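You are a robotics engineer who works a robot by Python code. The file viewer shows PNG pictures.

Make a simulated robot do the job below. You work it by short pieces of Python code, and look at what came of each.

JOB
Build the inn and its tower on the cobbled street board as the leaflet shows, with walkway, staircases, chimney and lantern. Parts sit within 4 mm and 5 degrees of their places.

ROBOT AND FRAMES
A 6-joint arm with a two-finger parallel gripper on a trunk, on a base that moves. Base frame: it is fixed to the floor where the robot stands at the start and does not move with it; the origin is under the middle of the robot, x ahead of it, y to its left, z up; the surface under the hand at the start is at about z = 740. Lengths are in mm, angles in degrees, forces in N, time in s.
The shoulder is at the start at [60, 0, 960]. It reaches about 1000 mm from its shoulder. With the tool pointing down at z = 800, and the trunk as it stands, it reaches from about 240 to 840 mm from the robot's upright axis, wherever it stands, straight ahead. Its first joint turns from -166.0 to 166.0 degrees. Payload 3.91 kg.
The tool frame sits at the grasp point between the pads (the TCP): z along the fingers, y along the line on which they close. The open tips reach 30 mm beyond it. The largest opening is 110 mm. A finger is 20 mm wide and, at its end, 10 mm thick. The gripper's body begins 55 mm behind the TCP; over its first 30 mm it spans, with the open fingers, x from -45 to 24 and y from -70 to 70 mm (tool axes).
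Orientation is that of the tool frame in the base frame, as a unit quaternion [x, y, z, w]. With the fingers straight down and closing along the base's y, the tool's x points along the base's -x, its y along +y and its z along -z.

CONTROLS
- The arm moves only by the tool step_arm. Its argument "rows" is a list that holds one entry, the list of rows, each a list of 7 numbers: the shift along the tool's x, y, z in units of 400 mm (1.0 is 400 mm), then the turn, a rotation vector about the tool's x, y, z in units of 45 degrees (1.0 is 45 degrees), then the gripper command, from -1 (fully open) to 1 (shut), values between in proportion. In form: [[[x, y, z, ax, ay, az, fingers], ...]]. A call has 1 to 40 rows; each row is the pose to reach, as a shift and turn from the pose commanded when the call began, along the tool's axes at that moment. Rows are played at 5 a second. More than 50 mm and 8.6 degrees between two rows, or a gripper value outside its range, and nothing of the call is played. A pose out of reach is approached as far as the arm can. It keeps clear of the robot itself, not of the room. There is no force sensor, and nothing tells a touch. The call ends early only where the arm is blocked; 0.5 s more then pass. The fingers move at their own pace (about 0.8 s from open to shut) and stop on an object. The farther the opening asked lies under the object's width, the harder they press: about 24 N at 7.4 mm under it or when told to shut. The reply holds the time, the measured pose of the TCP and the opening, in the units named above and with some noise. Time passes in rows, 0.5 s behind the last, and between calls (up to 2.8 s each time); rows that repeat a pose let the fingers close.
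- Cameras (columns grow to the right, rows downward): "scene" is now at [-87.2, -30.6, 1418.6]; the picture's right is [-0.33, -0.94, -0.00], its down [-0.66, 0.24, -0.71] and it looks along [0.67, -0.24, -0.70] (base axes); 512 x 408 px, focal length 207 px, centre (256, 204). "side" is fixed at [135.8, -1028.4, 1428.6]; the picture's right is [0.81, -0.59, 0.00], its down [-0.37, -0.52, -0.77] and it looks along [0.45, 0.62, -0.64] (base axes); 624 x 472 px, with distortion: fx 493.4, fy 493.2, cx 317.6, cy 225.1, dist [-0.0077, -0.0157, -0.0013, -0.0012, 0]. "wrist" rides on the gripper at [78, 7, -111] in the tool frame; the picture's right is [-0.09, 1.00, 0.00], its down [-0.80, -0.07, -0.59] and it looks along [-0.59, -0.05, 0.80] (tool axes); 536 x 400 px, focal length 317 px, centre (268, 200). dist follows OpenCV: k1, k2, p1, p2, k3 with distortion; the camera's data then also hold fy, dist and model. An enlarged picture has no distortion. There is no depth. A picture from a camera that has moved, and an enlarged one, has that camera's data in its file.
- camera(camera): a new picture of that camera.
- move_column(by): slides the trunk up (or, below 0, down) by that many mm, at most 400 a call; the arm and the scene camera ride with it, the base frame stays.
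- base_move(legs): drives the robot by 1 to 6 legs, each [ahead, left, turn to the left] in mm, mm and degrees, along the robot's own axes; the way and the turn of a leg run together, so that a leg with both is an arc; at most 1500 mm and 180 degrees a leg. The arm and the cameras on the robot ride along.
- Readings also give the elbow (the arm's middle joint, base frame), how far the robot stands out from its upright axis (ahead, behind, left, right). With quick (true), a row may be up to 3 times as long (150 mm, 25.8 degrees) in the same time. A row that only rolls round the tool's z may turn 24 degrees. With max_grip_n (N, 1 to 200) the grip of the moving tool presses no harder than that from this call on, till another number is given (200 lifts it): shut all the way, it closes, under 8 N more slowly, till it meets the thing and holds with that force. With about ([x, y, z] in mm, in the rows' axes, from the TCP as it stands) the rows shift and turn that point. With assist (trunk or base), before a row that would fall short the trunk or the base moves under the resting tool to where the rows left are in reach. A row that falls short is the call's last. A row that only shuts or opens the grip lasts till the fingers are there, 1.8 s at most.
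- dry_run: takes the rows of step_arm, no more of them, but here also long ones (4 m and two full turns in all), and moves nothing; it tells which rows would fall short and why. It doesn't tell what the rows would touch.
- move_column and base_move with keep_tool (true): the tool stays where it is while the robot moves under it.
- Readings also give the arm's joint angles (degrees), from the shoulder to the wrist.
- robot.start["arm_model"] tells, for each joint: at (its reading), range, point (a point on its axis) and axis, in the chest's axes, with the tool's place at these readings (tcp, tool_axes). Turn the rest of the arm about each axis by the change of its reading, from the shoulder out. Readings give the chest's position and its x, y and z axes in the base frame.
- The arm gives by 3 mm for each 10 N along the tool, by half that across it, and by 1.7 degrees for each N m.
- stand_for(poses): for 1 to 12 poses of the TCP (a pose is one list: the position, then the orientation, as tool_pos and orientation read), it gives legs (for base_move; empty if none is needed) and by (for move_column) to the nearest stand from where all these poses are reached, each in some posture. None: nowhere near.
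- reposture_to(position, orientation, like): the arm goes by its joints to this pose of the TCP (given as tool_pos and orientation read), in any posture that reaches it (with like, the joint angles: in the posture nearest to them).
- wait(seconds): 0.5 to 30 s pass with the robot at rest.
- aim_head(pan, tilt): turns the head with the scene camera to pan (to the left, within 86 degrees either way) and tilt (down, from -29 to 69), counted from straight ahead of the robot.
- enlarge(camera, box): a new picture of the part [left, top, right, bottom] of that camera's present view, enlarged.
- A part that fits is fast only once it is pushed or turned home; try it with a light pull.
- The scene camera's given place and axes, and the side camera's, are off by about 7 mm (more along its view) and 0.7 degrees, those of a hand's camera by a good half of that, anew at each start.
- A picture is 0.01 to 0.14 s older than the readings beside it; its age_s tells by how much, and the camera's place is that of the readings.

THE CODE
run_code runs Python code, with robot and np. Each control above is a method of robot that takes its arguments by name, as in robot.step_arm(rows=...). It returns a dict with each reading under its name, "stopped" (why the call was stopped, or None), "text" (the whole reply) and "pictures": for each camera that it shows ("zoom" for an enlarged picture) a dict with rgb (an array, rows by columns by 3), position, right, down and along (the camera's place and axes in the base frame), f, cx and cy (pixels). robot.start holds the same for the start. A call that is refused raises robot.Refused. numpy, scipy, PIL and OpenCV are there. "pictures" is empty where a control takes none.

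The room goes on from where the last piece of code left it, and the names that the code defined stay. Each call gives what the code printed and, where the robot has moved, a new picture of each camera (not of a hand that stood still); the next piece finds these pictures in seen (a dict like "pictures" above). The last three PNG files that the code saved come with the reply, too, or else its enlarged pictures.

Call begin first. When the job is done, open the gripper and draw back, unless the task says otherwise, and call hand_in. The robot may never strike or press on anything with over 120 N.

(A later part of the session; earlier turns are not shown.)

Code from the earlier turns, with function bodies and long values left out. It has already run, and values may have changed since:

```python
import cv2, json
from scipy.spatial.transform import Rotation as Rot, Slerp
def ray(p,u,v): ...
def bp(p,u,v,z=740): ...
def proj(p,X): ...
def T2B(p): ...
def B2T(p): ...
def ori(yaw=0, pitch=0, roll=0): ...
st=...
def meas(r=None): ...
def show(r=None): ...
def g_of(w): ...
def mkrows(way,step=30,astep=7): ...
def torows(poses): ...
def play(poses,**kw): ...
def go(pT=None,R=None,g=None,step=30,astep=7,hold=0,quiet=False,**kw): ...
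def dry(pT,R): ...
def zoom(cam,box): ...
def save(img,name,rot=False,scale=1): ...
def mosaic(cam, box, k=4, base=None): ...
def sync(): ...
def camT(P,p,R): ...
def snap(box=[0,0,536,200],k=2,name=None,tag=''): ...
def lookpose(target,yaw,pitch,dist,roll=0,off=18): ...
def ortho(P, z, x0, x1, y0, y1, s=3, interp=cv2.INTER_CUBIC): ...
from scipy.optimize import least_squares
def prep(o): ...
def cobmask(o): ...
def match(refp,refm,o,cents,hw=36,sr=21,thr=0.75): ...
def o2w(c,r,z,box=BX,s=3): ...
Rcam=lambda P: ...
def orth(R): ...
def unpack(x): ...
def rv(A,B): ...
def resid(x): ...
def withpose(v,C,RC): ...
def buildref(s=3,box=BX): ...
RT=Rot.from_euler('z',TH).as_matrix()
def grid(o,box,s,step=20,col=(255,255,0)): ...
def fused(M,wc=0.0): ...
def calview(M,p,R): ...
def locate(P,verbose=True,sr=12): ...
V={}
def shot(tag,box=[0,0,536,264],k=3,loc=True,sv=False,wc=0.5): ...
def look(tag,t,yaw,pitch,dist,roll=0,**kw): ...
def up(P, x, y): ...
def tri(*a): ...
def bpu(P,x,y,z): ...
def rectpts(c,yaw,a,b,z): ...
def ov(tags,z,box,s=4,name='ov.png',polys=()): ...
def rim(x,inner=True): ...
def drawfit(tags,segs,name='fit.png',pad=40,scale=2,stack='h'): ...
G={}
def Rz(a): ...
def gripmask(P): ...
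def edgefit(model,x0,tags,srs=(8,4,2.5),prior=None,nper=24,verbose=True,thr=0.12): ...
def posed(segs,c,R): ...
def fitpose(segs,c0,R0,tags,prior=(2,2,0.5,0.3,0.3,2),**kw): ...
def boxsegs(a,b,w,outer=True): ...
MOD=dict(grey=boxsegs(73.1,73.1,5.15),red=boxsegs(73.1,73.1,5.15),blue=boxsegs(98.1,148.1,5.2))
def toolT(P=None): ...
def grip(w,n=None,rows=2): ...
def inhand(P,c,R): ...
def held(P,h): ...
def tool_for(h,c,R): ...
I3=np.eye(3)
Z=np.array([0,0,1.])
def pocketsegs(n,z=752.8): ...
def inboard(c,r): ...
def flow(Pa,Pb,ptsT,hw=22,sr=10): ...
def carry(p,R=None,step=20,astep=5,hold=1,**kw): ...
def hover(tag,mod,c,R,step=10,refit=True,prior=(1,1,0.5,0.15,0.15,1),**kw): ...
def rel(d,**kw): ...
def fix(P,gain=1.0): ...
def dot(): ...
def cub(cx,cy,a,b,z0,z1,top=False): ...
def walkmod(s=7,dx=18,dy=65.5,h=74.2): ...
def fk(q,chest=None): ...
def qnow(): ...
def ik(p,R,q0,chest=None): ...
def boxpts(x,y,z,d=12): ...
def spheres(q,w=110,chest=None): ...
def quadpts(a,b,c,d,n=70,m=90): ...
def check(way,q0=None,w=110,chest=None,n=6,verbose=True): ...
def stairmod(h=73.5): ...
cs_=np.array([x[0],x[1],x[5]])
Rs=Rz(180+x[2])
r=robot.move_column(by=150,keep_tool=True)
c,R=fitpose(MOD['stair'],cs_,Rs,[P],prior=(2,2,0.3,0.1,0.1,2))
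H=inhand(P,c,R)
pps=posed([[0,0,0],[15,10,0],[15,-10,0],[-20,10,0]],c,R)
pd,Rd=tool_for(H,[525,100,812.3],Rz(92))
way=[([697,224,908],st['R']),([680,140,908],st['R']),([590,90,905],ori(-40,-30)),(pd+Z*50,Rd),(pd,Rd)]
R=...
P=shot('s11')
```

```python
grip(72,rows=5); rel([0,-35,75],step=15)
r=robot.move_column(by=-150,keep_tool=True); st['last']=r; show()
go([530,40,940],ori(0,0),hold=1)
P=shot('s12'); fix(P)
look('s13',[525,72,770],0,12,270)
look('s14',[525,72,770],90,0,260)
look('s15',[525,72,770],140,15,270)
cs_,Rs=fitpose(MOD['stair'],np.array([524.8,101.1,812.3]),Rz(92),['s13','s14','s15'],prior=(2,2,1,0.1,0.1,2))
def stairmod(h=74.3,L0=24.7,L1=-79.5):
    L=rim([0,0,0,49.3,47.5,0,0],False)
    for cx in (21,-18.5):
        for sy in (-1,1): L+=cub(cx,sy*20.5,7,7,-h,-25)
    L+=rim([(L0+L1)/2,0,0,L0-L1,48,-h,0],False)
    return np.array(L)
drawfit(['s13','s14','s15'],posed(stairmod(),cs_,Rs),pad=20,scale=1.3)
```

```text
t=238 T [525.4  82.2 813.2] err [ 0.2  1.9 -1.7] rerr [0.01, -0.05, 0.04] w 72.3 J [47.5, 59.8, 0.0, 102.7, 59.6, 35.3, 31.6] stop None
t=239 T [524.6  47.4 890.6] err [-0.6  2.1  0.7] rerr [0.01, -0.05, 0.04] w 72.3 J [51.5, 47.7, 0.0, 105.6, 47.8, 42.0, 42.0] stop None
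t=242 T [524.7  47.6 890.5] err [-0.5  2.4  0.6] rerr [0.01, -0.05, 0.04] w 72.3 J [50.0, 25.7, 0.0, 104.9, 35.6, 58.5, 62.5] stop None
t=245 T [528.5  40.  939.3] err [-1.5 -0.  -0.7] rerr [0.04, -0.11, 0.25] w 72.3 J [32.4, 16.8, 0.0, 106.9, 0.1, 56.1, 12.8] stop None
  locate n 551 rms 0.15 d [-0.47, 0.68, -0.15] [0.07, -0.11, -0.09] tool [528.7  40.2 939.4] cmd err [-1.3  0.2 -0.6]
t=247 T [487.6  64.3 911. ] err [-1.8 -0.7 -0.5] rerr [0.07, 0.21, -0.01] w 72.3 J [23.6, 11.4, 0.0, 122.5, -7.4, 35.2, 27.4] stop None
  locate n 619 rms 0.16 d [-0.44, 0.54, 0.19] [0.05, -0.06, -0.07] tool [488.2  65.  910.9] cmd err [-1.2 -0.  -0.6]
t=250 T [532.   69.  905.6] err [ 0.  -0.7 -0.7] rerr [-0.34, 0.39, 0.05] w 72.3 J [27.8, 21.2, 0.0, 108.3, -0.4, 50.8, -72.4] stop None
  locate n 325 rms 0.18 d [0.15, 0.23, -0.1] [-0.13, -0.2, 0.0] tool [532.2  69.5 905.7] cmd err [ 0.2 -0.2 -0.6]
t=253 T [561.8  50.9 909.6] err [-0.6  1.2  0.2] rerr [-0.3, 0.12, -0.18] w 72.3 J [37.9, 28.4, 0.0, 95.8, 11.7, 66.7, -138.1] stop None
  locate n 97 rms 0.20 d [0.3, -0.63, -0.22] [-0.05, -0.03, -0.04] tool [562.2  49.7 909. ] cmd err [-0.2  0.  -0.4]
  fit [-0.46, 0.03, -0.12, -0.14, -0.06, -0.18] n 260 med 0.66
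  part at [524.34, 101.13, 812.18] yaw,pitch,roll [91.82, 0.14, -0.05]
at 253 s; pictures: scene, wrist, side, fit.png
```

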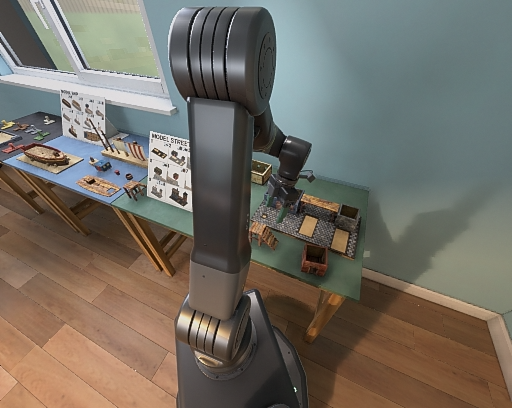

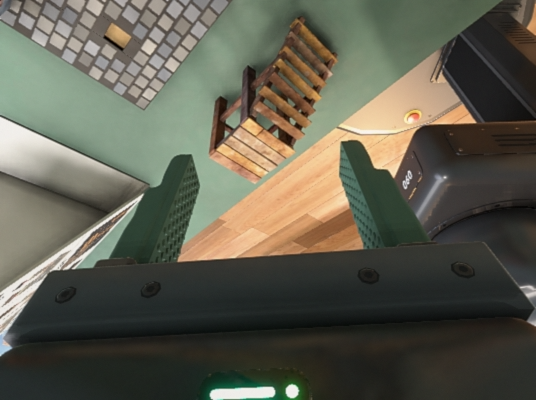

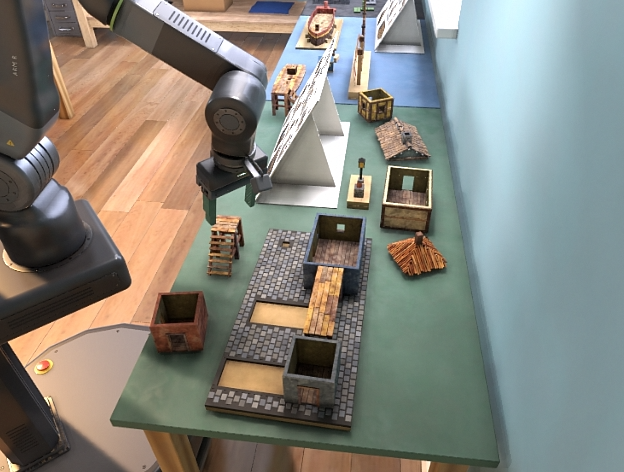

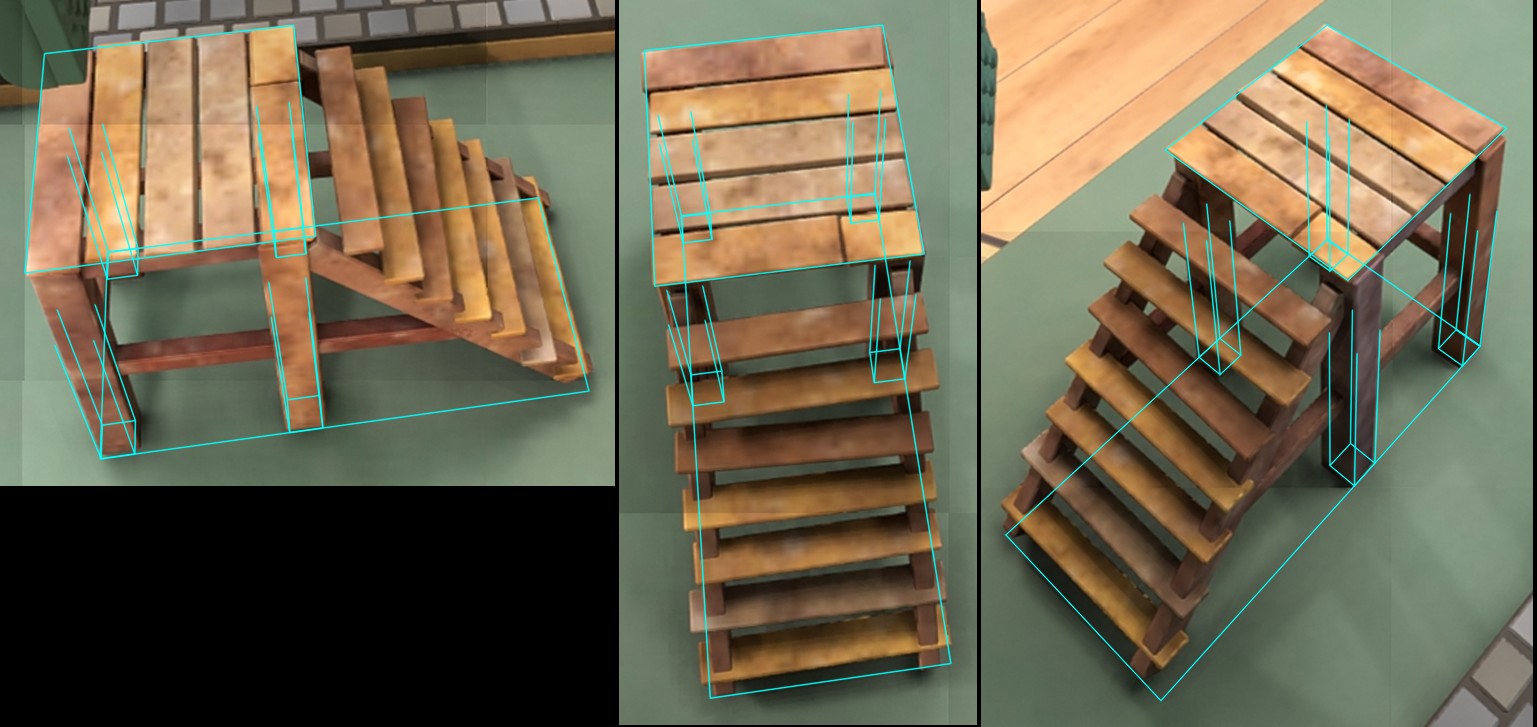

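```python
MOD['stair']=np.array(rim([0,0,0.6,49.3,47.5,0,0],False))
Rs=Rz(91.25); fix(V['s15'],0.7)
gp=cs_+Rs@[-12,0,0]
go([gp[0],gp[1],870],ori(91.25,0),hold=2)
P=shot('s16'); fix(P,0.8); c,R=fitpose(MOD['stair'],cs_,Rs,[P],prior=(1,1,0.3,0.1,0.1,1))
go([gp[0],gp[1],813],step=10,hold=1)
grip(0,rows=6)
P=shot('s17'); c,R=fitpose(MOD['stair'],cs_,Rs,[P],prior=(2,2,0.3,0.1,0.1,2)); H=inhand(P,c,R)
pps=posed([[0,0,0],[12,10,0],[12,-10,0],[-20,10,0],[-50,0,-35],[-65,0,-55]],c,R)
carry([gp[0],gp[1],845],step=6)
P=shot('s18'); print(flow(V['s17'],P,pps)); fix(P,0.7)
carry([590,30,845],ori(60,0))
carry([640,-20,845],ori(0,0))
tg=np.array([681.5,-190.9,0])
carry([660,-60,845]); carry([660,-190,845])
P,c,R=hover('s19',MOD['stair'],tg+Z*840,I3,step=8,refit=False); fix(P,0.8); print(flow(V['s17'],P,pps))
P,c,R=hover('s20',MOD['stair'],tg+Z*830.5,I3,step=4,refit=False)
drawfit([P],list(posed(stairmod(),c,R))+pocketsegs('st2'),pad=80,scale=1.2)
```

```text
t=255 T [523.4  89.5 870.1] err [-1.2  0.4  0.1] rerr [-0.06, 0.15, -0.07] w 72.3 J [24.3, 25.1, 0.0, 111.3, -0.1, 43.6, -70.2] stop None
  locate n 285 rms 0.19 d [0.18, 0.59, -0.62] [-0.07, -0.21, -0.0] tool [523.8  90.1 869.3] cmd err [-0.8  0.9 -0.7]
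  fit [0.0, -0.25, -0.06, 0.01, -0.02, -0.43] n 78 med 0.62
  part at [524.35, 100.88, 812.12] yaw,pitch,roll [90.82, -0.01, -0.02]
t=257 T [524.8  90.  814.5] err [0.2 0.8 1.5] rerr [0.07, 0.13, 0.11] w 72.3 J [24.4, 33.1, 0.0, 113.4, -0.1, 33.6, -70.5] stop None
t=258 T [524.8  90.4 814.5] err [0.2 1.3 1.5] rerr [0.26, 0.3, 0.22] w 48.9 J [24.4, 33.1, 0.0, 113.4, 0.0, 33.5, -70.6] stop None
  locate n 242 rms 0.23 d [0.34, 0.27, -0.13] [-0.11, -0.17, -0.08] tool [525.   90.1 814. ] cmd err [0.3 0.9 1. ]
  fit [0.45, -0.11, 0.02, 0.0, -0.0, -0.9] n 38 med 0.29
  part at [524.79, 101.02, 812.2] yaw,pitch,roll [90.35, -0.0, -0.0]
  in hand [-10.97, -0.1, 1.82] rot [-178.99, 0.12, -179.95]
t=260 T [524.6  88.3 847. ] err [-0.  -0.8  2. ] rerr [0.32, 0.15, 0.22] w 48.9 J [24.8, 28.3, 0.0, 112.3, 0.1, 39.4, -71.1] stop None
  locate n 278 rms 0.20 d [-0.02, -0.49, 0.09] [-0.03, -0.16, -0.06] tool [525.2  87.4 846.7] cmd err [ 0.6 -1.8  1.7]
[(0, 0, 1.0), (0, 0, 1.0), (0, 0, 1.0), (0, 0, 0.9), (-10, 1, 0.95), (-1, 0, 0.89)]
t=262 T [590.1  31.7 845. ] err [0.1 1.7 0. ] rerr [0.1, 0.5, 0.21] w 48.9 J [35.6, 33.9, 0.0, 102.2, 0.1, 44.3, -50.6] stop None
t=265 T [640.5 -19.1 845.4] err [0.5 0.9 0.4] rerr [0.06, 0.15, -0.0] w 48.9 J [42.9, 38.4, 0.0, 93.5, 0.2, 48.2, 2.3] stop None
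t=266 T [660.7 -58.8 845. ] err [0.7 1.2 0. ] rerr [0.23, 0.34, 0.1] w 48.9 J [47.7, 40.9, 0.0, 88.7, 0.2, 50.6, -2.7] stop None
t=268 T [ 659.7 -188.8  843.8] err [-0.3  1.2 -1.2] rerr [0.12, 0.3, 0.1] w 48.9 J [62.2, 44.5, 0.0, 81.6, 0.0, 54.1, -17.1] stop None
  locate n 275 rms 0.33 d [0.27, 0.02, -0.45] [0.07, 0.01, 0.02] tool [ 671.1 -191.2  841.1] cmd err [ 0.6 -0.2 -0.8]
  -> s19 off target [0.56, -0.21, -0.83] rot [0.31, 0.24, -0.05] meas err [-0.6  0.2 -0. ] w 48.9
[(3, -2, 0.96), (-4, 0, 0.98), (0, 0, 0.99), (0, 1, 0.76), (5, 0, 0.92), (-1, 1, 0.9)]
  locate n 261 rms 0.34 d [0.02, 0.13, -0.36] [0.08, -0.07, -0.05] tool [ 669.1 -189.5  831.7] cmd err [-1.4  1.5 -0.6]
  -> s20 off target [-1.42, 1.48, -0.65] rot [-0.1, 0.1, -0.05] meas err [-1.8  2.5 -0.6] w 48.9
at 270 s; pictures: scene, wrist, side, fit.png
```

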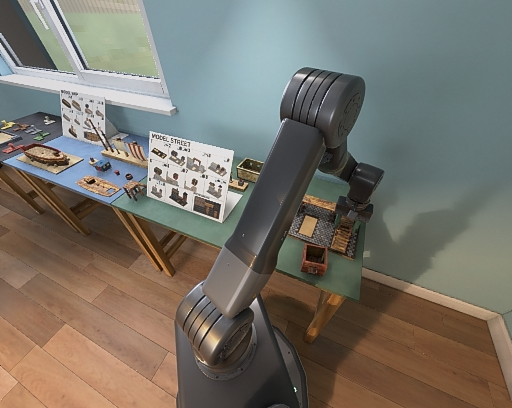

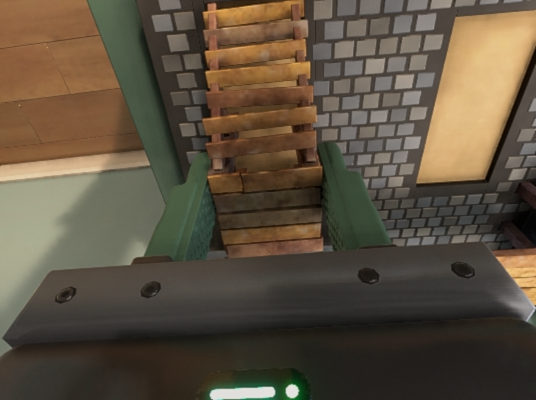

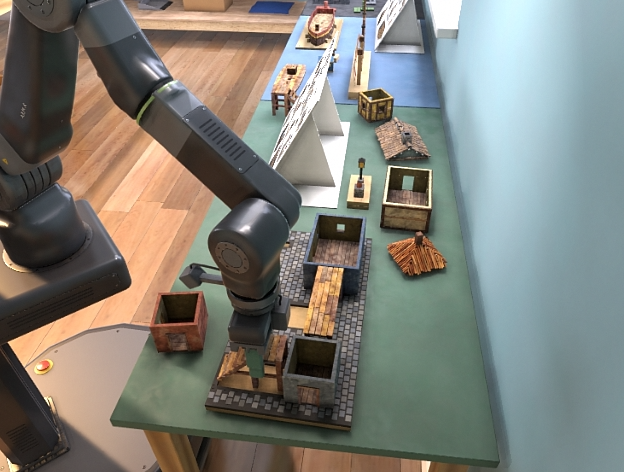

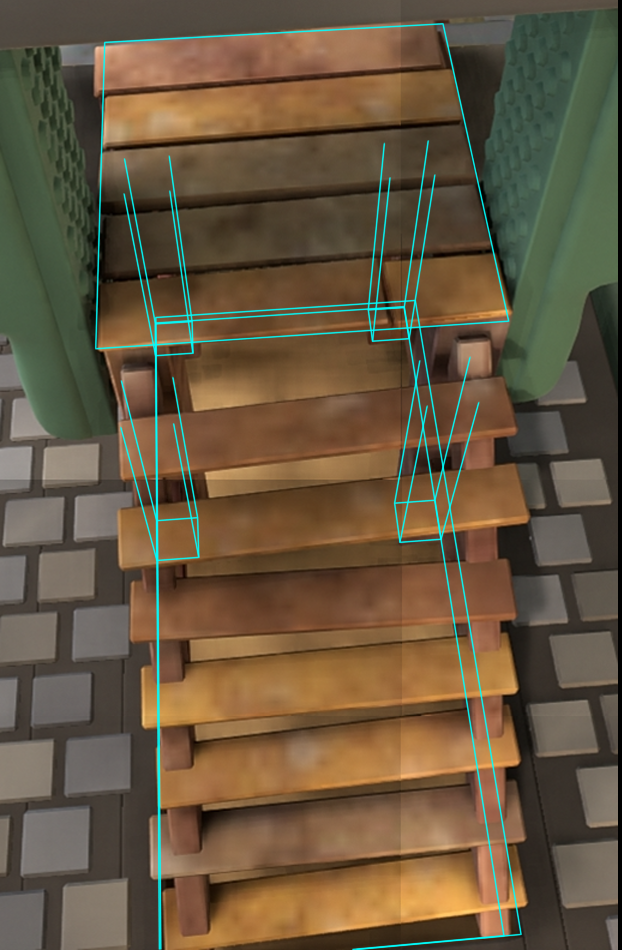

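```python
Hs_old=H
H=(np.array([-11.0,0.0,1.82]),H[1]@Rz(1.0)); print(Rot.from_matrix(H[1]).as_euler('ZYX',degrees=True))
fix(P,0.6)
P,c,R=hover('s21',MOD['stair'],tg+Z*830,I3,step=4,refit=False)
STR=[((-27,y,-4),(-79,y,-69.5)) for y in (18,22.5,-18,-22.5)]
drawfit([P],list(posed(STR,c,R))+pocketsegs('st2'),pad=60,scale=1.3)
```

```text
[-180.     0.1 -180. ]
  locate n 277 rms 0.34 d [-0.19, 0.27, -0.43] [0.11, -0.09, 0.02] tool [ 670.2 -190.8  831.3] cmd err [-0.3  0.1 -0.5]
  -> s21 off target [-0.26, 0.16, -0.46] rot [0.16, -0.24, 0.16] meas err [-0.1  0.6  0.4] w 48.9
at 271 s; pictures: scene, wrist, side, fit.png
```

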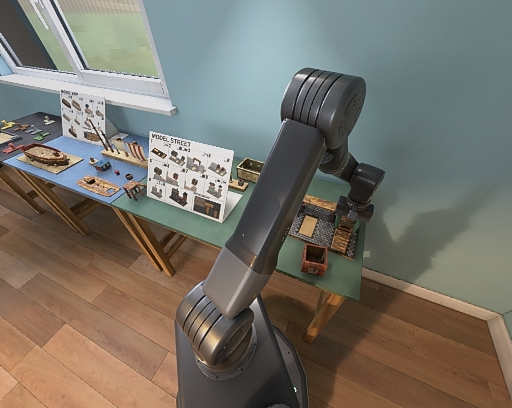

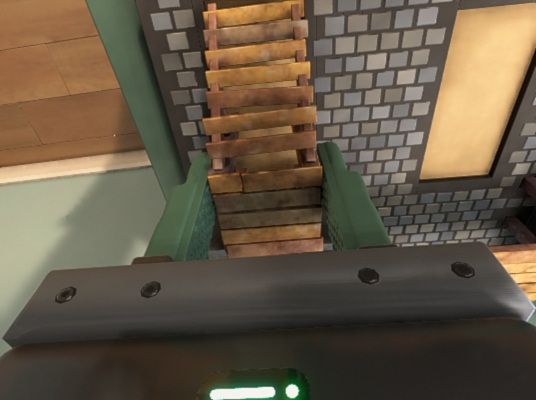

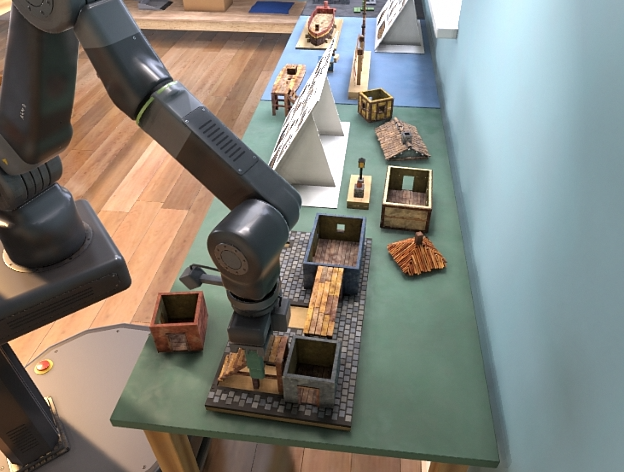

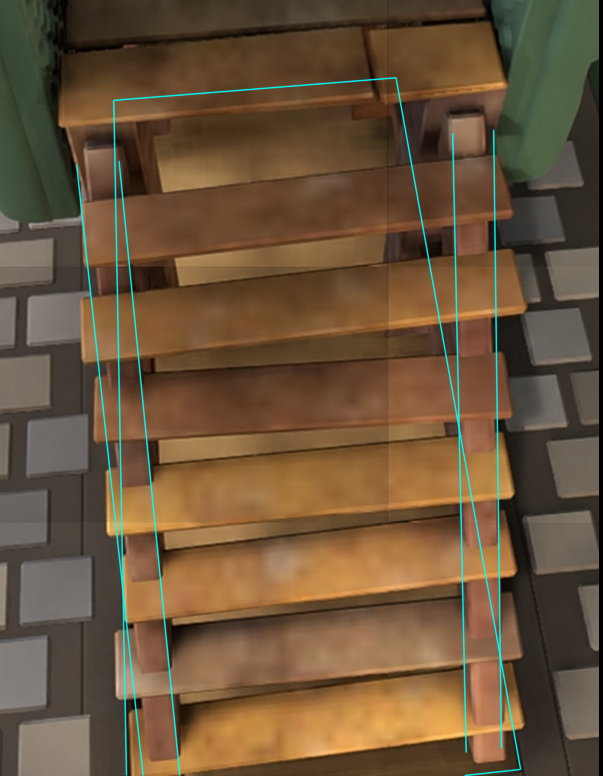

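```python
fix(P,0.4)
P,c,R=hover('s22',MOD['stair'],tg+Z*828,I3,step=2,refit=False); fix(P,0.4)
P,c,R=hover('s23',MOD['stair'],tg+Z*824.5,I3,step=2,refit=False); print(flow(V['s21'],P,posed([[0,0,0],[-20,10,0],[-50,19,-35],[-65,19,-52]],*held(V['s21'],H))))
if c[2]<825.6:
    P,c,R=hover('s24',MOD['stair'],tg+Z*820.8,I3,step=2,refit=False); print(flow(V['s21'],P,posed([[0,0,0],[-20,10,0],[-50,19,-35],[-65,19,-52]],*held(V['s21'],H))))
z=zoom('side',[200,320,320,420]); save(z['rgb'],'z.png')
```

```text
locate n 274 rms 0.37 d [-0.41, 0.5, -0.06] [0.05, 0.0, 0.03] tool [ 670.4 -190.7  829.6] cmd err [-0.1  0.2 -0.3]
  -> s22 off target [-0.08, 0.23, -0.3] rot [-0.05, 0.23, 0.14] meas err [-0.2  0.1 -0.5] w 48.9
  locate n 277 rms 0.37 d [-0.46, 0.35, 0.23] [0.03, 0.01, 0.08] tool [ 670.6 -190.9  826.4] cmd err [ 0.1 -0.   0.1]
  -> s23 off target [0.1, 0.02, 0.04] rot [-0.05, 0.23, 0.16] meas err [ 0.8  0.8 -0.5] w 48.9
[(0, 0, 0.99), (0, 0, 0.94), (0, 0, 0.99), (0, 0, 0.99)]
  locate n 267 rms 0.36 d [-0.09, 0.72, 0.34] [0.05, -0.09, 0.01] tool [ 671.4 -190.6  823.5] cmd err [0.9 0.3 0.9]
  -> s24 off target [0.85, 0.3, 0.84] rot [-0.07, 0.18, 0.13] meas err [ 0.8 -0.1  0.7] w 48.9
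[(0, 0, 0.99), (0, 0, 0.96), (0, 0, 0.99), (0, 0, 0.99)]
at 273 s; pictures: scene, wrist, side, z.png
```

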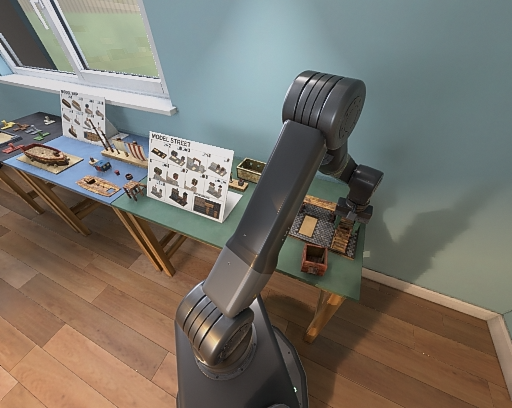

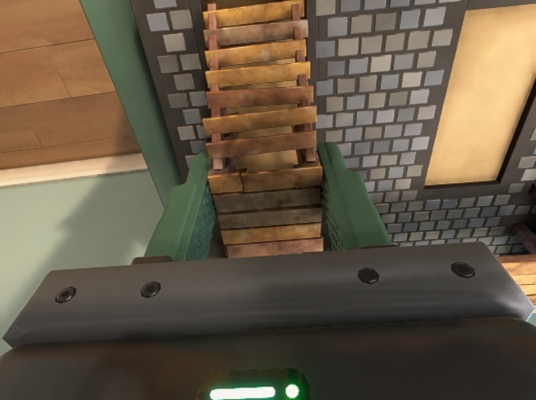

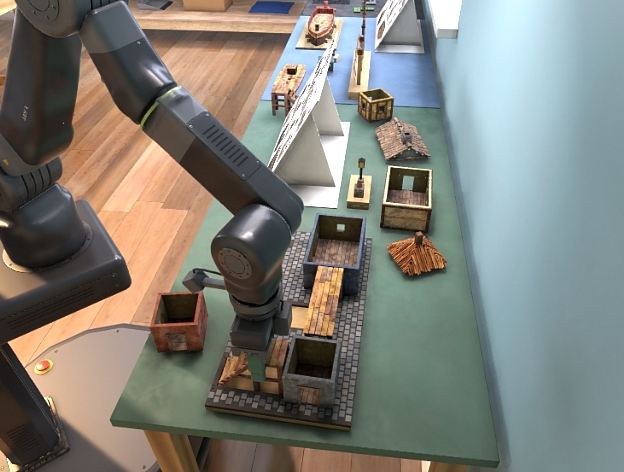

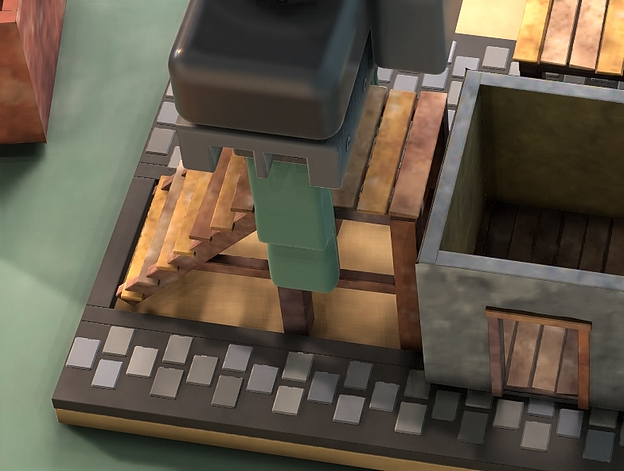

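```python
rel([-0.5,0,0.5],quiet=True); grip(72,rows=5); rel([-10,0,75],step=12,hold=1)
P=shot('s25'); fix(P); G['stAset']=fitpose(MOD['stair'],tg+Z*821.7,I3,[P],prior=(2,2,2,0.5,0.5,2))
drawfit([P],list(posed(STR,tg+Z*821.7,I3))+pocketsegs('st2')+list(posed(MOD['stair'],*G['stAset'])),pad=60,scale=1)
go([540,0,950],ori(0,0),g=-1)
r=robot.move_column(by=150); st['last']=r; sync(); show()
def drive(dy,dx=0):
    r0=st['last']; d=Rot.from_euler('z',-43,degrees=True).apply([dx,dy,0]); h=r0['robot x, y, heading'][2]; d=Rz(-h)@d
    r=robot.base_move(legs=[[float(d[0]),float(d[1]),float(-h if abs(h)>0.8 else 0)]]); st['last']=r; sync(); show()
    print('base',r['robot x, y, heading'],'old-table frame',Rz(43)@np.r_[r['chest position'][:2],0])
drive(400,-8)
```

```text
t=275 T [ 670.1 -190.1  824.2] err [0.1 0.8 1.1] rerr [0.2, -0.18, 0.14] w 71.9 J [61.9, 47.2, 0.0, 80.5, 0.1, 52.2, -16.9] stop None
t=277 T [ 660.5 -191.5  899.8] err [ 0.5 -0.6  1.7] rerr [0.14, -0.33, 0.14] w 71.9 J [62.3, 39.6, 0.0, 79.4, 0.1, 60.9, -17.3] stop None
  locate n 321 rms 0.27 d [-0.57, -0.11, -0.29] [0.02, -0.07, 0.04] tool [ 659.4 -191.4  898.8] cmd err [-0.6 -0.5  0.6]
  fit [0.17, -0.3, 0.03, -0.4, -0.32, -0.57] n 91 med 0.45
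  part at [681.67, -191.2, 821.73] yaw,pitch,roll [-0.57, -0.33, -0.4]
t=279 T [539.3   0.4 949. ] err [-0.7  0.4 -1. ] rerr [-0.43, 0.44, 0.25] w 110.1 J [38.7, 17.4, 0.0, 104.3, -0.5, 58.6, 6.6] stop None
t=282 T [ 540.7    1.9 1098.7] err [0. 0. 0.] rerr [0.0, 0.0, 0.0] w 110.1 J [38.9, 17.5, 0.0, 104.1, -0.3, 58.8, 6.4] stop None
t=284 T [ 507.2  402.1 1099.3] err [0. 0. 0.] rerr [0.0, 0.0, 0.0] w 110.1 J [38.9, 17.4, 0.0, 104.0, -0.3, 59.0, 6.4] stop None
base [340.0, 199.2, 0.5] old-table frame [115.8 378.9   0. ]
at 284 s; pictures: scene, wrist, side, fit.png
```

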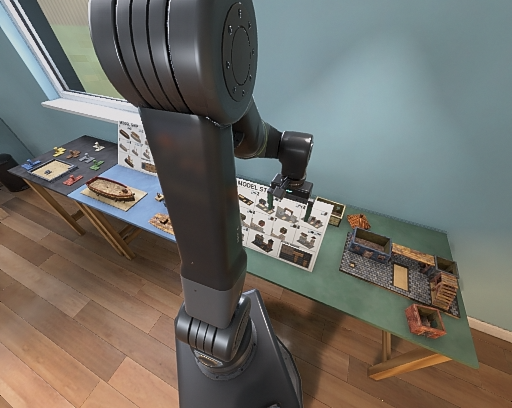

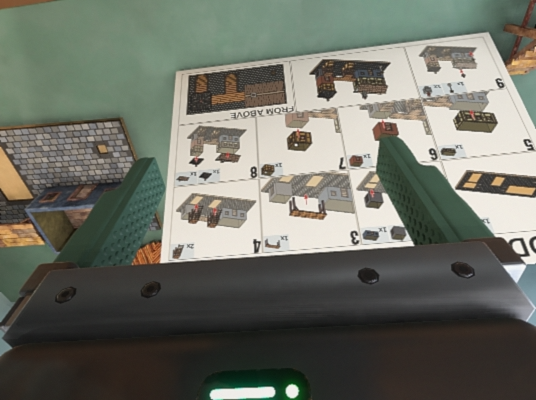

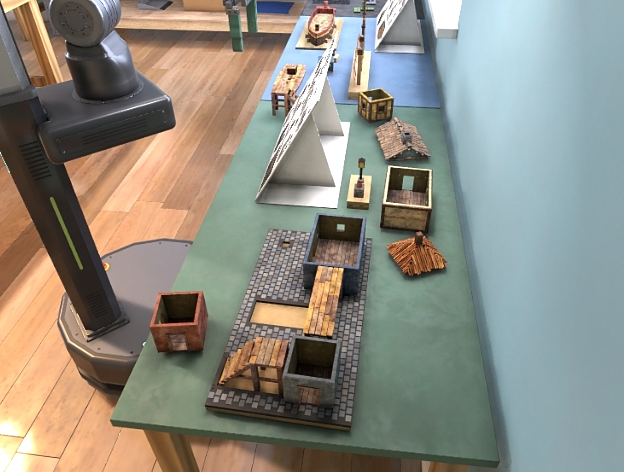

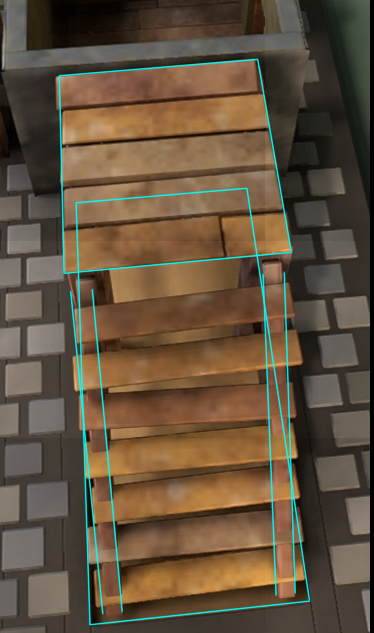

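```python
P=shot('m1')
way=[([500,740,1080],ori(0,0)),([490,770,960],ori(0,5))]
check(way,n=4)
for p,R in way: go(p,R,hold=1)
P=shot('t1',loc=False,sv=True)
```

```text
locate n 465 rms 0.12 d [-0.34, -0.37, -0.02] [-0.01, -0.04, 0.03] tool [ 507.4  402.  1098.8] cmd err [ 0.2 -0.2 -0.5]
[ 500  740 1080] q [-3.4 31.3 87.7 -0.  61.  49.1] ikerr 0.0 jmargin 48 leaflet {}
[490 770 960] q [-8.3 43.3 93.8 -6.3 40.1 58.6] ikerr 0.0 jmargin 58 leaflet {}
t=288 T [ 502.3  740.9 1079.3] err [ 2.3  0.9 -0.7] rerr [-0.51, 0.04, -0.0] w 110.1 J [-3.4, 31.5, 0.0, 87.3, -0.4, 61.5, 49.2] stop None
t=289 T [491.7 771.5 956.7] err [ 1.7  1.5 -3.3] rerr [-0.2, -0.18, -0.06] w 110.1 J [-8.1, 43.5, 0.0, 93.6, -6.7, 40.1, 58.8] stop None
at 289 s; pictures: scene, wrist, side, t1.png
```

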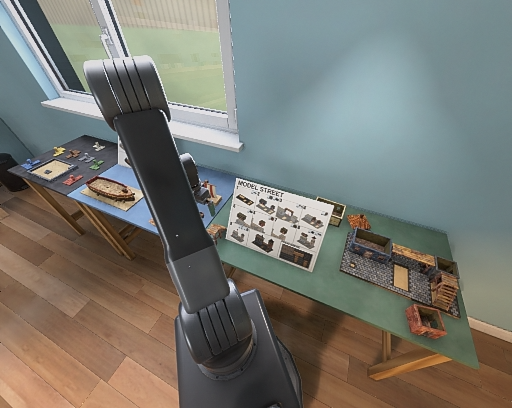

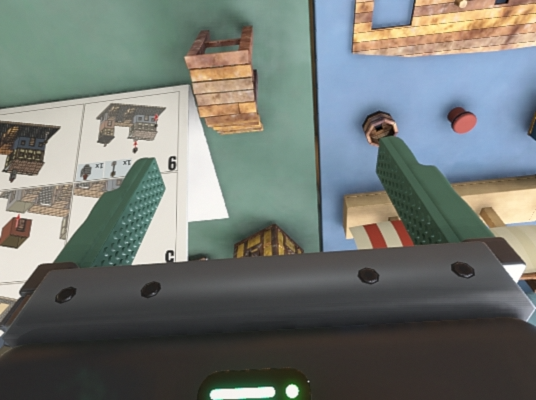

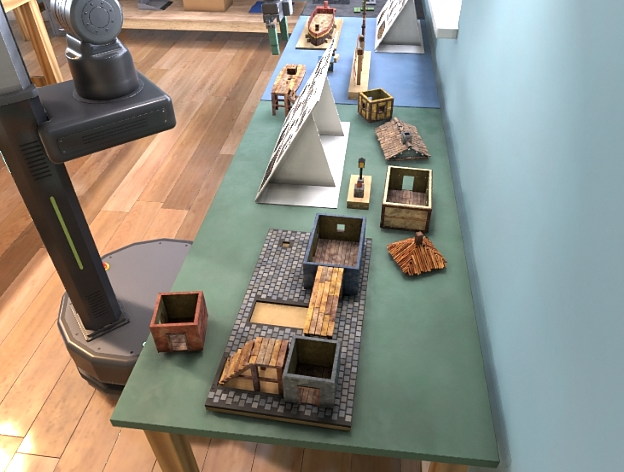

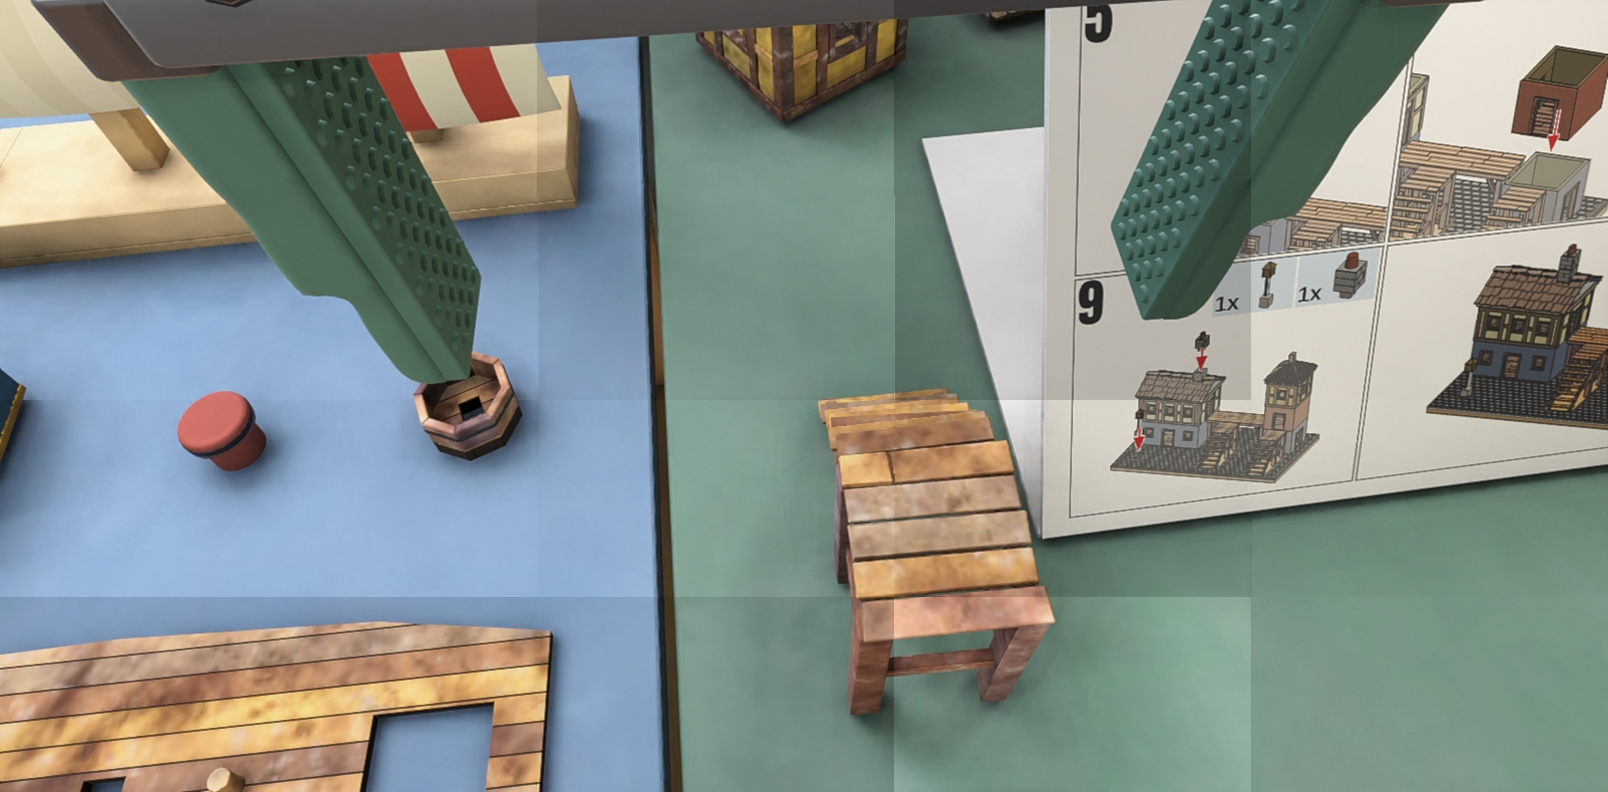

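```python
pp=np.array([bpu('t1',x,y,812.2) for x,y in [(838,456),(1009,441),(1055,622),(862,642)]]); print(pp)
print('leaflet corner',bpu('t1',1043,538,741))
c0=pp.mean(0); d_=(pp[2]+pp[3]-pp[0]-pp[1]); y0=np.degrees(np.arctan2(d_[1],d_[0])); print(c0,y0)
cs_,Rs=fitpose(MOD['stair'],c0,Rz(y0),['t1'],prior=(2,2,0.3,0.1,0.1,3))
phi=Rot.from_matrix(Rs).as_euler('ZYX',degrees=True)[0]%360+0.6; gp=cs_+Rs@[-11,0,0]
way=[([470,760,960],ori(90,0)),([gp[0],gp[1],930],ori(phi,0)),([gp[0],gp[1],870],ori(phi,0)),([gp[0],gp[1],813],ori(phi,0))]
check(way,w=72,n=6);
```

```text
[[521.3 759.7 812.2]
 [521.1 711.1 812.2]
 [472.1 711.3 812.2]
 [472.1 759.6 812.2]]
leaflet corner [519.4 688.7 741. ]
[496.7 735.5 812.2] 179.94467757629272
  fit [-0.0, 0.2, 0.03, -0.01, 0.01, -0.31] n 89 med 0.51
  part at [496.65, 735.65, 812.23] yaw,pitch,roll [179.63, -0.01, 0.01]
[470 760 960] q [ -7.5  42.2  94.3   0.1  43.5 -36.9] ikerr 0.0 jmargin 58 leaflet {}
[507.6 735.6 930. ] q [  -2.1   46.5   92.8    0.1   40.7 -132.6] ikerr 0.0 jmargin 39 leaflet {'cam': 54, 'fing': 77}
[507.6 735.6 870. ] q [  -2.1   53.8   92.7    0.1   33.5 -132.6] ikerr 0.0 jmargin 39 leaflet {'body': 77, 'cam': 29, 'fing': 48}
[507.6 735.6 813. ] q [  -2.1   61.    91.3    0.1   27.6 -132.6] ikerr 0.0 jmargin 39 leaflet {'wrist': 69, 'body': 50, 'cam': 18, 'fing': 21}
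at 289 s; pictures: none, as the robot has not moved
```

```python
fix(P,0.7)
go(*way[0],g=g_of(70),quiet=True); go(*way[1],quiet=True); go(*way[2],hold=2)
P=shot('t2',loc=False); fix(P,0.7)
c,R=fitpose(MOD['stair'],cs_,Rs,[P],prior=(2,2,0.3,0.1,0.1,1))
gp=c+Rs@[-11,0,0]; phi=(Rot.from_matrix(R).as_euler('ZYX',degrees=True)[0]%360+0.7+phi)/2; print(gp,phi)
go([gp[0],gp[1],814],ori(phi,0),step=8,hold=1)
grip(0,rows=6)
P=shot('t3',loc=False,wc=0.3); c,R=fitpose(MOD['stair'],c,Rs,[P],prior=(2,2,0.3,0.1,0.1,2)); HB=inhand(P,c,R)
ppt=posed([[0,0,0],[12,10,0],[-20,10,0],[-24,-10,0],[-50,19,-35],[-65,19,-52],[-65,-19,-52]],c,R)
carry([gp[0],gp[1],850],step=6)
P=shot('t4',loc=False); print(flow(V['t3'],P,ppt))
H=(np.array([HB[0][0],0.0,HB[0][2]]),np.array([[-1,0,0],[0,1,0],[0,0,-1.]]))
drawfit([P],list(posed(STR,*held(P,H)))+list(posed(MOD['stair'],*held(P,H))),pad=60,scale=0.9)
```

```text
t=296 T [507.9 734.8 871.7] err [ 0.3 -0.8  1.7] rerr [-0.3, 0.12, -0.13] w 70.1 J [-2.3, 53.5, 0.0, 92.7, -0.1, 34.1, -132.1] stop None
  fit [0.41, 0.18, -0.4, 0.01, -0.06, -0.48] n 86 med 0.56
  part at [497.06, 735.83, 811.83] yaw,pitch,roll [179.15, 0.05, -0.0]
[508.1 735.8 811.8] 180.0413015927898
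t=298 T [508.8 734.5 813.4] err [ 0.7 -1.3 -0.6] rerr [-0.04, 0.11, 0.06] w 70.1 J [-2.2, 61.0, 0.0, 91.4, 0.2, 27.6, -132.5] stop None
t=300 T [508.9 734.6 813.3] err [ 0.8 -1.2 -0.7] rerr [0.15, -0.06, 0.21] w 49.0 J [-2.3, 60.9, 0.0, 91.6, 0.1, 27.1, -132.5] stop None
  fit [0.09, -0.78, 0.04, 0.0, 0.0, -1.32] n 35 med 0.73
  part at [497.15, 735.05, 811.88] yaw,pitch,roll [178.31, -0.01, 0.01]
  in hand [-11.49, -0.12, 1.01] rot [-178.09, 0.14, -179.77]
t=302 T [506.2 735.5 849.3] err [-1.8 -0.3 -0.7] rerr [0.19, -0.17, 0.21] w 49.0 J [-2.4, 56.2, 0.0, 92.7, -0.1, 30.7, -132.2] stop None
[(-1, 0, 0.99), (1, 0, 0.99), (1, -1, 0.87), (0, 0, 0.91), (0, 0, 0.83), (0, 0, 0.94), (0, 0, 0.97)]
at 302 s; pictures: scene, wrist, side, fit.png
```

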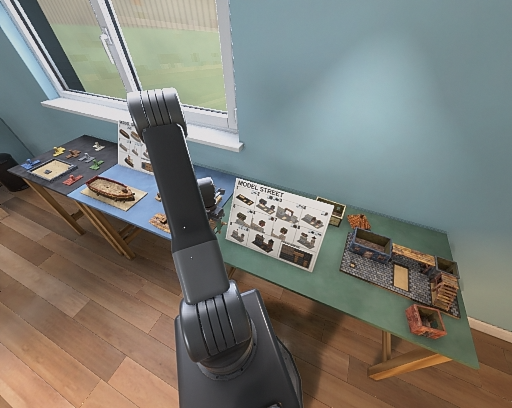

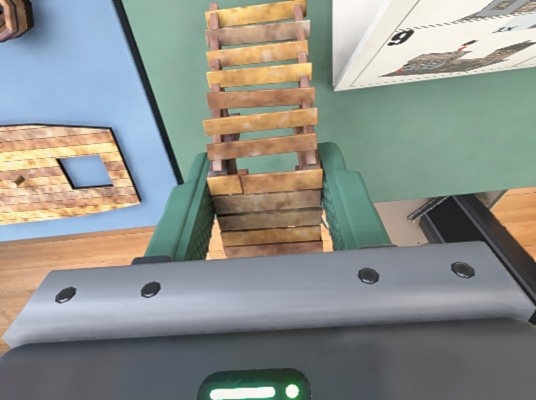

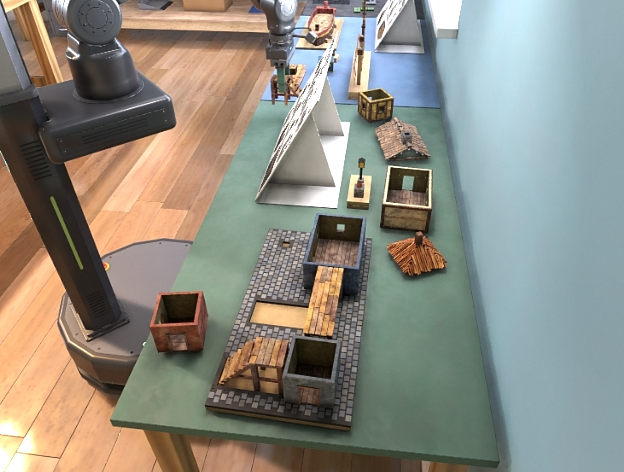

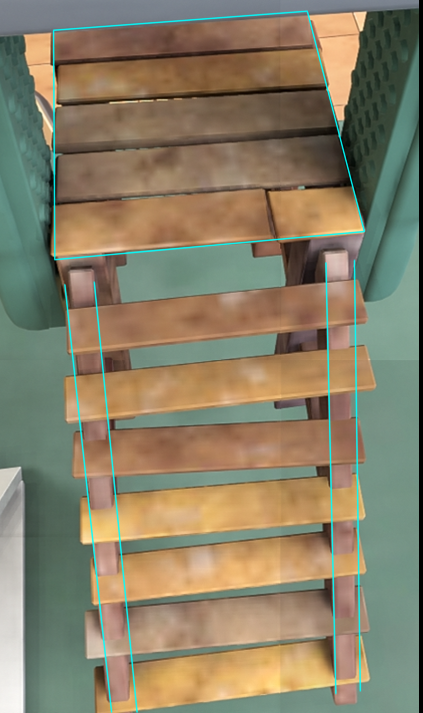

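```python
def flowsub(Pa,Pb,ptsT,hw=26,sr=22):
    ga=prep(Pa['rgb']); gb=prep(Pb['rgb']); out=[]
    for k,(u,v) in enumerate(proj(Pa,np.array(ptsT)@RT.T).astype(int)):
        if min(u,v)<hw+sr or u>ga.shape[1]-hw-sr or v>ga.shape[0]-hw-sr: continue
        res=cv2.matchTemplate(gb[v-hw-sr:v+hw+sr,u-hw-sr:u+hw+sr],ga[v-hw:v+hw,u-hw:u+hw],cv2.TM_CCOEFF_NORMED); y,x=np.unravel_index(res.argmax(),res.shape)
        if res.max()>0.6: out.append((k,x-sr,y-sr,res.max()))
    return np.array(out)
def relfit(Pa,Ha,Pb,loc,H0=None,prior=(2,2,2,1,1,2),**kw):
    loc=np.array(loc,float); fl=flowsub(Pa,Pb,posed(loc,*held(Pa,Ha)),**kw); k=fl[:,0].astype(int)
    uv=proj(Pa,posed(loc[k],*held(Pa,Ha))@RT.T)+fl[:,1:3]; H0=H0 or Ha
    mk=lambda x:(H0[0]+x[:3],Rot.from_rotvec(x[3:],degrees=True).as_matrix()@H0[1])
    f=lambda x:np.r_[(proj(Pb,posed(loc[k],*held(Pb,mk(x)))@RT.T)-uv).ravel(),x/np.array(prior)]
    s=least_squares(f,np.zeros(6),loss='soft_l1'); print('  relfit n',len(k),'d',np.round(s.x,2).tolist(),'med',np.median(np.abs(s.fun[:-6])).round(2)); return mk(s.x)
HA=(np.array([-11.0,0.0,1.82]),Hs_old[1]@Rz(1.0))
loc=[[x,y,0] for x in (-22,-15,-5,5,15) for y in (-18,-11,18)]+[[-27-52*t,y,-4-65.5*t] for t in np.linspace(0,0.85,8) for y in (-19,19)]
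H=relfit(V['s21'],HA,P,loc); print(H[0],Rot.from_matrix(H[1]).as_euler('ZYX',degrees=True))
way=[([495,750,900],ori(180,0)),([488,750,900],ori(90,0)),([490,450,900],ori(90,0)),([500,170,890],ori(90,0)),([570,60,860],ori(45,0)),([630,-50,850],ori(0,0))]
check(way,w=50,n=3)
for p,R in way: carry(p,R,quiet=True,step=25,astep=6)
tg=np.array([697.5,-61.25,0])
P,c,R=hover('t5',MOD['stair'],tg+[-20,0,842],I3,step=8,refit=False); fix(P,0.9); H=relfit(V['s21'],HA,P,loc)
P,c,R=hover('t6',MOD['stair'],tg+Z*836,I3,step=6,refit=False)
drawfit([P],list(posed(STR,c,R))+pocketsegs('st1')+list(posed(MOD['stair'],c,R)),pad=60,scale=0.9)
```

```text
relfit n 24 d [-0.11, -0.21, -1.43, -0.89, 0.25, 0.18] med 0.47
[-11.1  -0.2   0.4] [-179.8   -0.1 -179.1]
[495 750 900] q [  -4.4   50.    93.     0.1   36.9 -130. ] ikerr 0.0 jmargin 41 leaflet {'body': 80, 'cam': 35, 'fing': 52}
[488 750 900] q [ -5.1  49.7  93.9   0.1  36.3 -39.4] ikerr 0.0 jmargin 58 leaflet {'body': 77, 'cam': 60, 'fing': 74}
[490 450 900] q [ 31.4  42.9 115.2   0.2  21.9 -76. ] ikerr 0.0 jmargin 37 leaflet {'body': 69, 'fing': 54}
[500 170 890] q [  72.9   49.1   99.4    0.2   31.5 -117.4] ikerr 0.0 jmargin 38 leaflet {'body': 70, 'fing': 56}
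[570  60 860] q [ 79.7  61.   75.8   0.1  43.3 -79.1] ikerr 0.0 jmargin 57 leaflet {}
[630 -50 850] q [ 84.5  73.1  47.5   0.1  59.4 -38.9] ikerr 0.0 jmargin 45 leaflet {}
  locate n 379 rms 0.36 d [-0.06, 0.84, -0.98] [-0.02, -0.12, 0.08] tool [667.3 -59.4 839.4] cmd err [ 0.9  1.7 -3. ]
  -> t5 off target [0.88, 1.69, -2.97] rot [0.29, -0.11, -0.13] meas err [ 1.3  1.5 -1.7] w 49.0
  relfit n 30 d [-0.01, -0.03, -1.43, -0.73, 0.03, 0.27] med 0.43
  locate n 308 rms 0.43 d [-0.33, -0.56, -0.05] [-0.04, -0.14, 0.04] tool [686.7 -62.  835.6] cmd err [ 0.2 -0.7 -0.8]
  -> t6 off target [0.18, -0.66, -0.83] rot [-0.05, 0.15, 0.34] meas err [ 1.1  0.  -0.8] w 49.0
at 321 s; pictures: scene, wrist, side, fit.png
```

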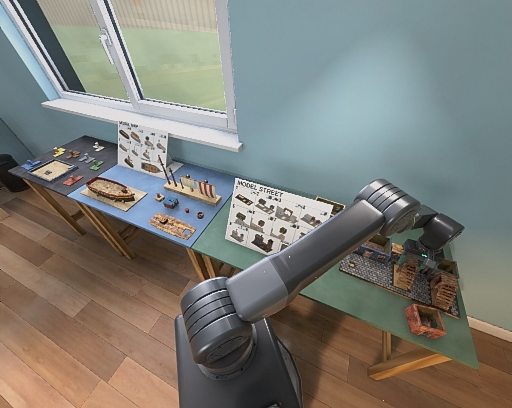

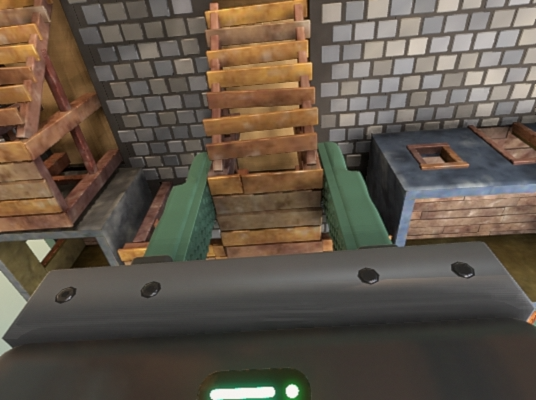

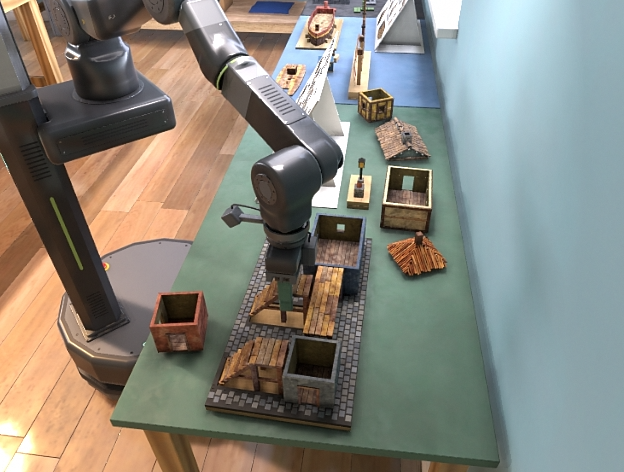

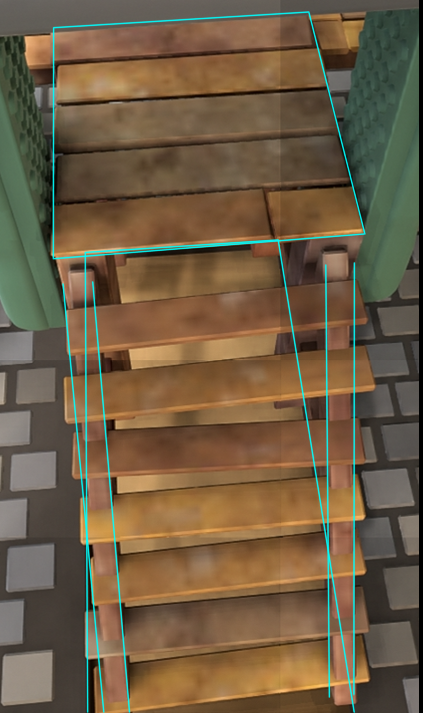

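```python
fix(P,0.6)
P,c,R=hover('t7',MOD['stair'],tg+Z*828.5,I3,step=3,refit=False); fix(P,0.4)
ppt=posed([[0,0,0],[-20,10,0],[-50,19,-35],[-65,19,-52]],c,R)
if np.abs(c-tg)[:2].max()>0.8:
    P,c,R=hover('t7',MOD['stair'],tg+Z*828,I3,step=3,refit=False); fix(P,0.4); ppt=posed([[0,0,0],[-20,10,0],[-50,19,-35],[-65,19,-52]],c,R)
P,c,R=hover('t8',MOD['stair'],tg+Z*824.5,I3,step=2,refit=False); print(flow(V['t7'],P,ppt))
if c[2]<825.6:
    P,c,R=hover('t9',MOD['stair'],tg+Z*820.8,I3,step=2,refit=False); print(flow(V['t7'],P,ppt))
z=zoom('side',[230,260,350,360]); save(z['rgb'],'z.png')
```

```text
locate n 306 rms 0.46 d [-0.04, -0.1, -0.29] [0.02, -0.05, 0.04] tool [686.5 -60.8 828.1] cmd err [ 0.   0.5 -0.8]
  -> t7 off target [0.03, 0.56, -0.88] rot [-0.03, 0.2, 0.33] meas err [ 0.3  0.8 -0.8] w 49.0
  locate n 303 rms 0.48 d [-0.36, -0.3, -0.42] [0.01, -0.1, 0.05] tool [686.3 -61.8 824.9] cmd err [-0.2 -0.5 -0.1]
  -> t8 off target [-0.23, -0.53, -0.01] rot [0.25, -0.23, -0.15] meas err [-0.4  0.6  0.4] w 49.0
[(0, 0, 1.0), (0, 0, 0.99), (0, 0, 0.99), (0, 0, 0.99)]
  locate n 297 rms 0.49 d [-0.33, -0.35, -0.1] [-0.02, -0.11, 0.07] tool [686.6 -61.7 821.8] cmd err [ 0.1 -0.4  0.6]
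  -> t9 off target [0.13, -0.47, 0.62] rot [0.23, -0.24, -0.17] meas err [0.8 0.8 1.3] w 49.0
[(0, 0, 0.99), (0, 0, 0.99), (0, 0, 0.99), (0, 0, 0.97)]
at 324 s; pictures: scene, wrist, side, z.png
```

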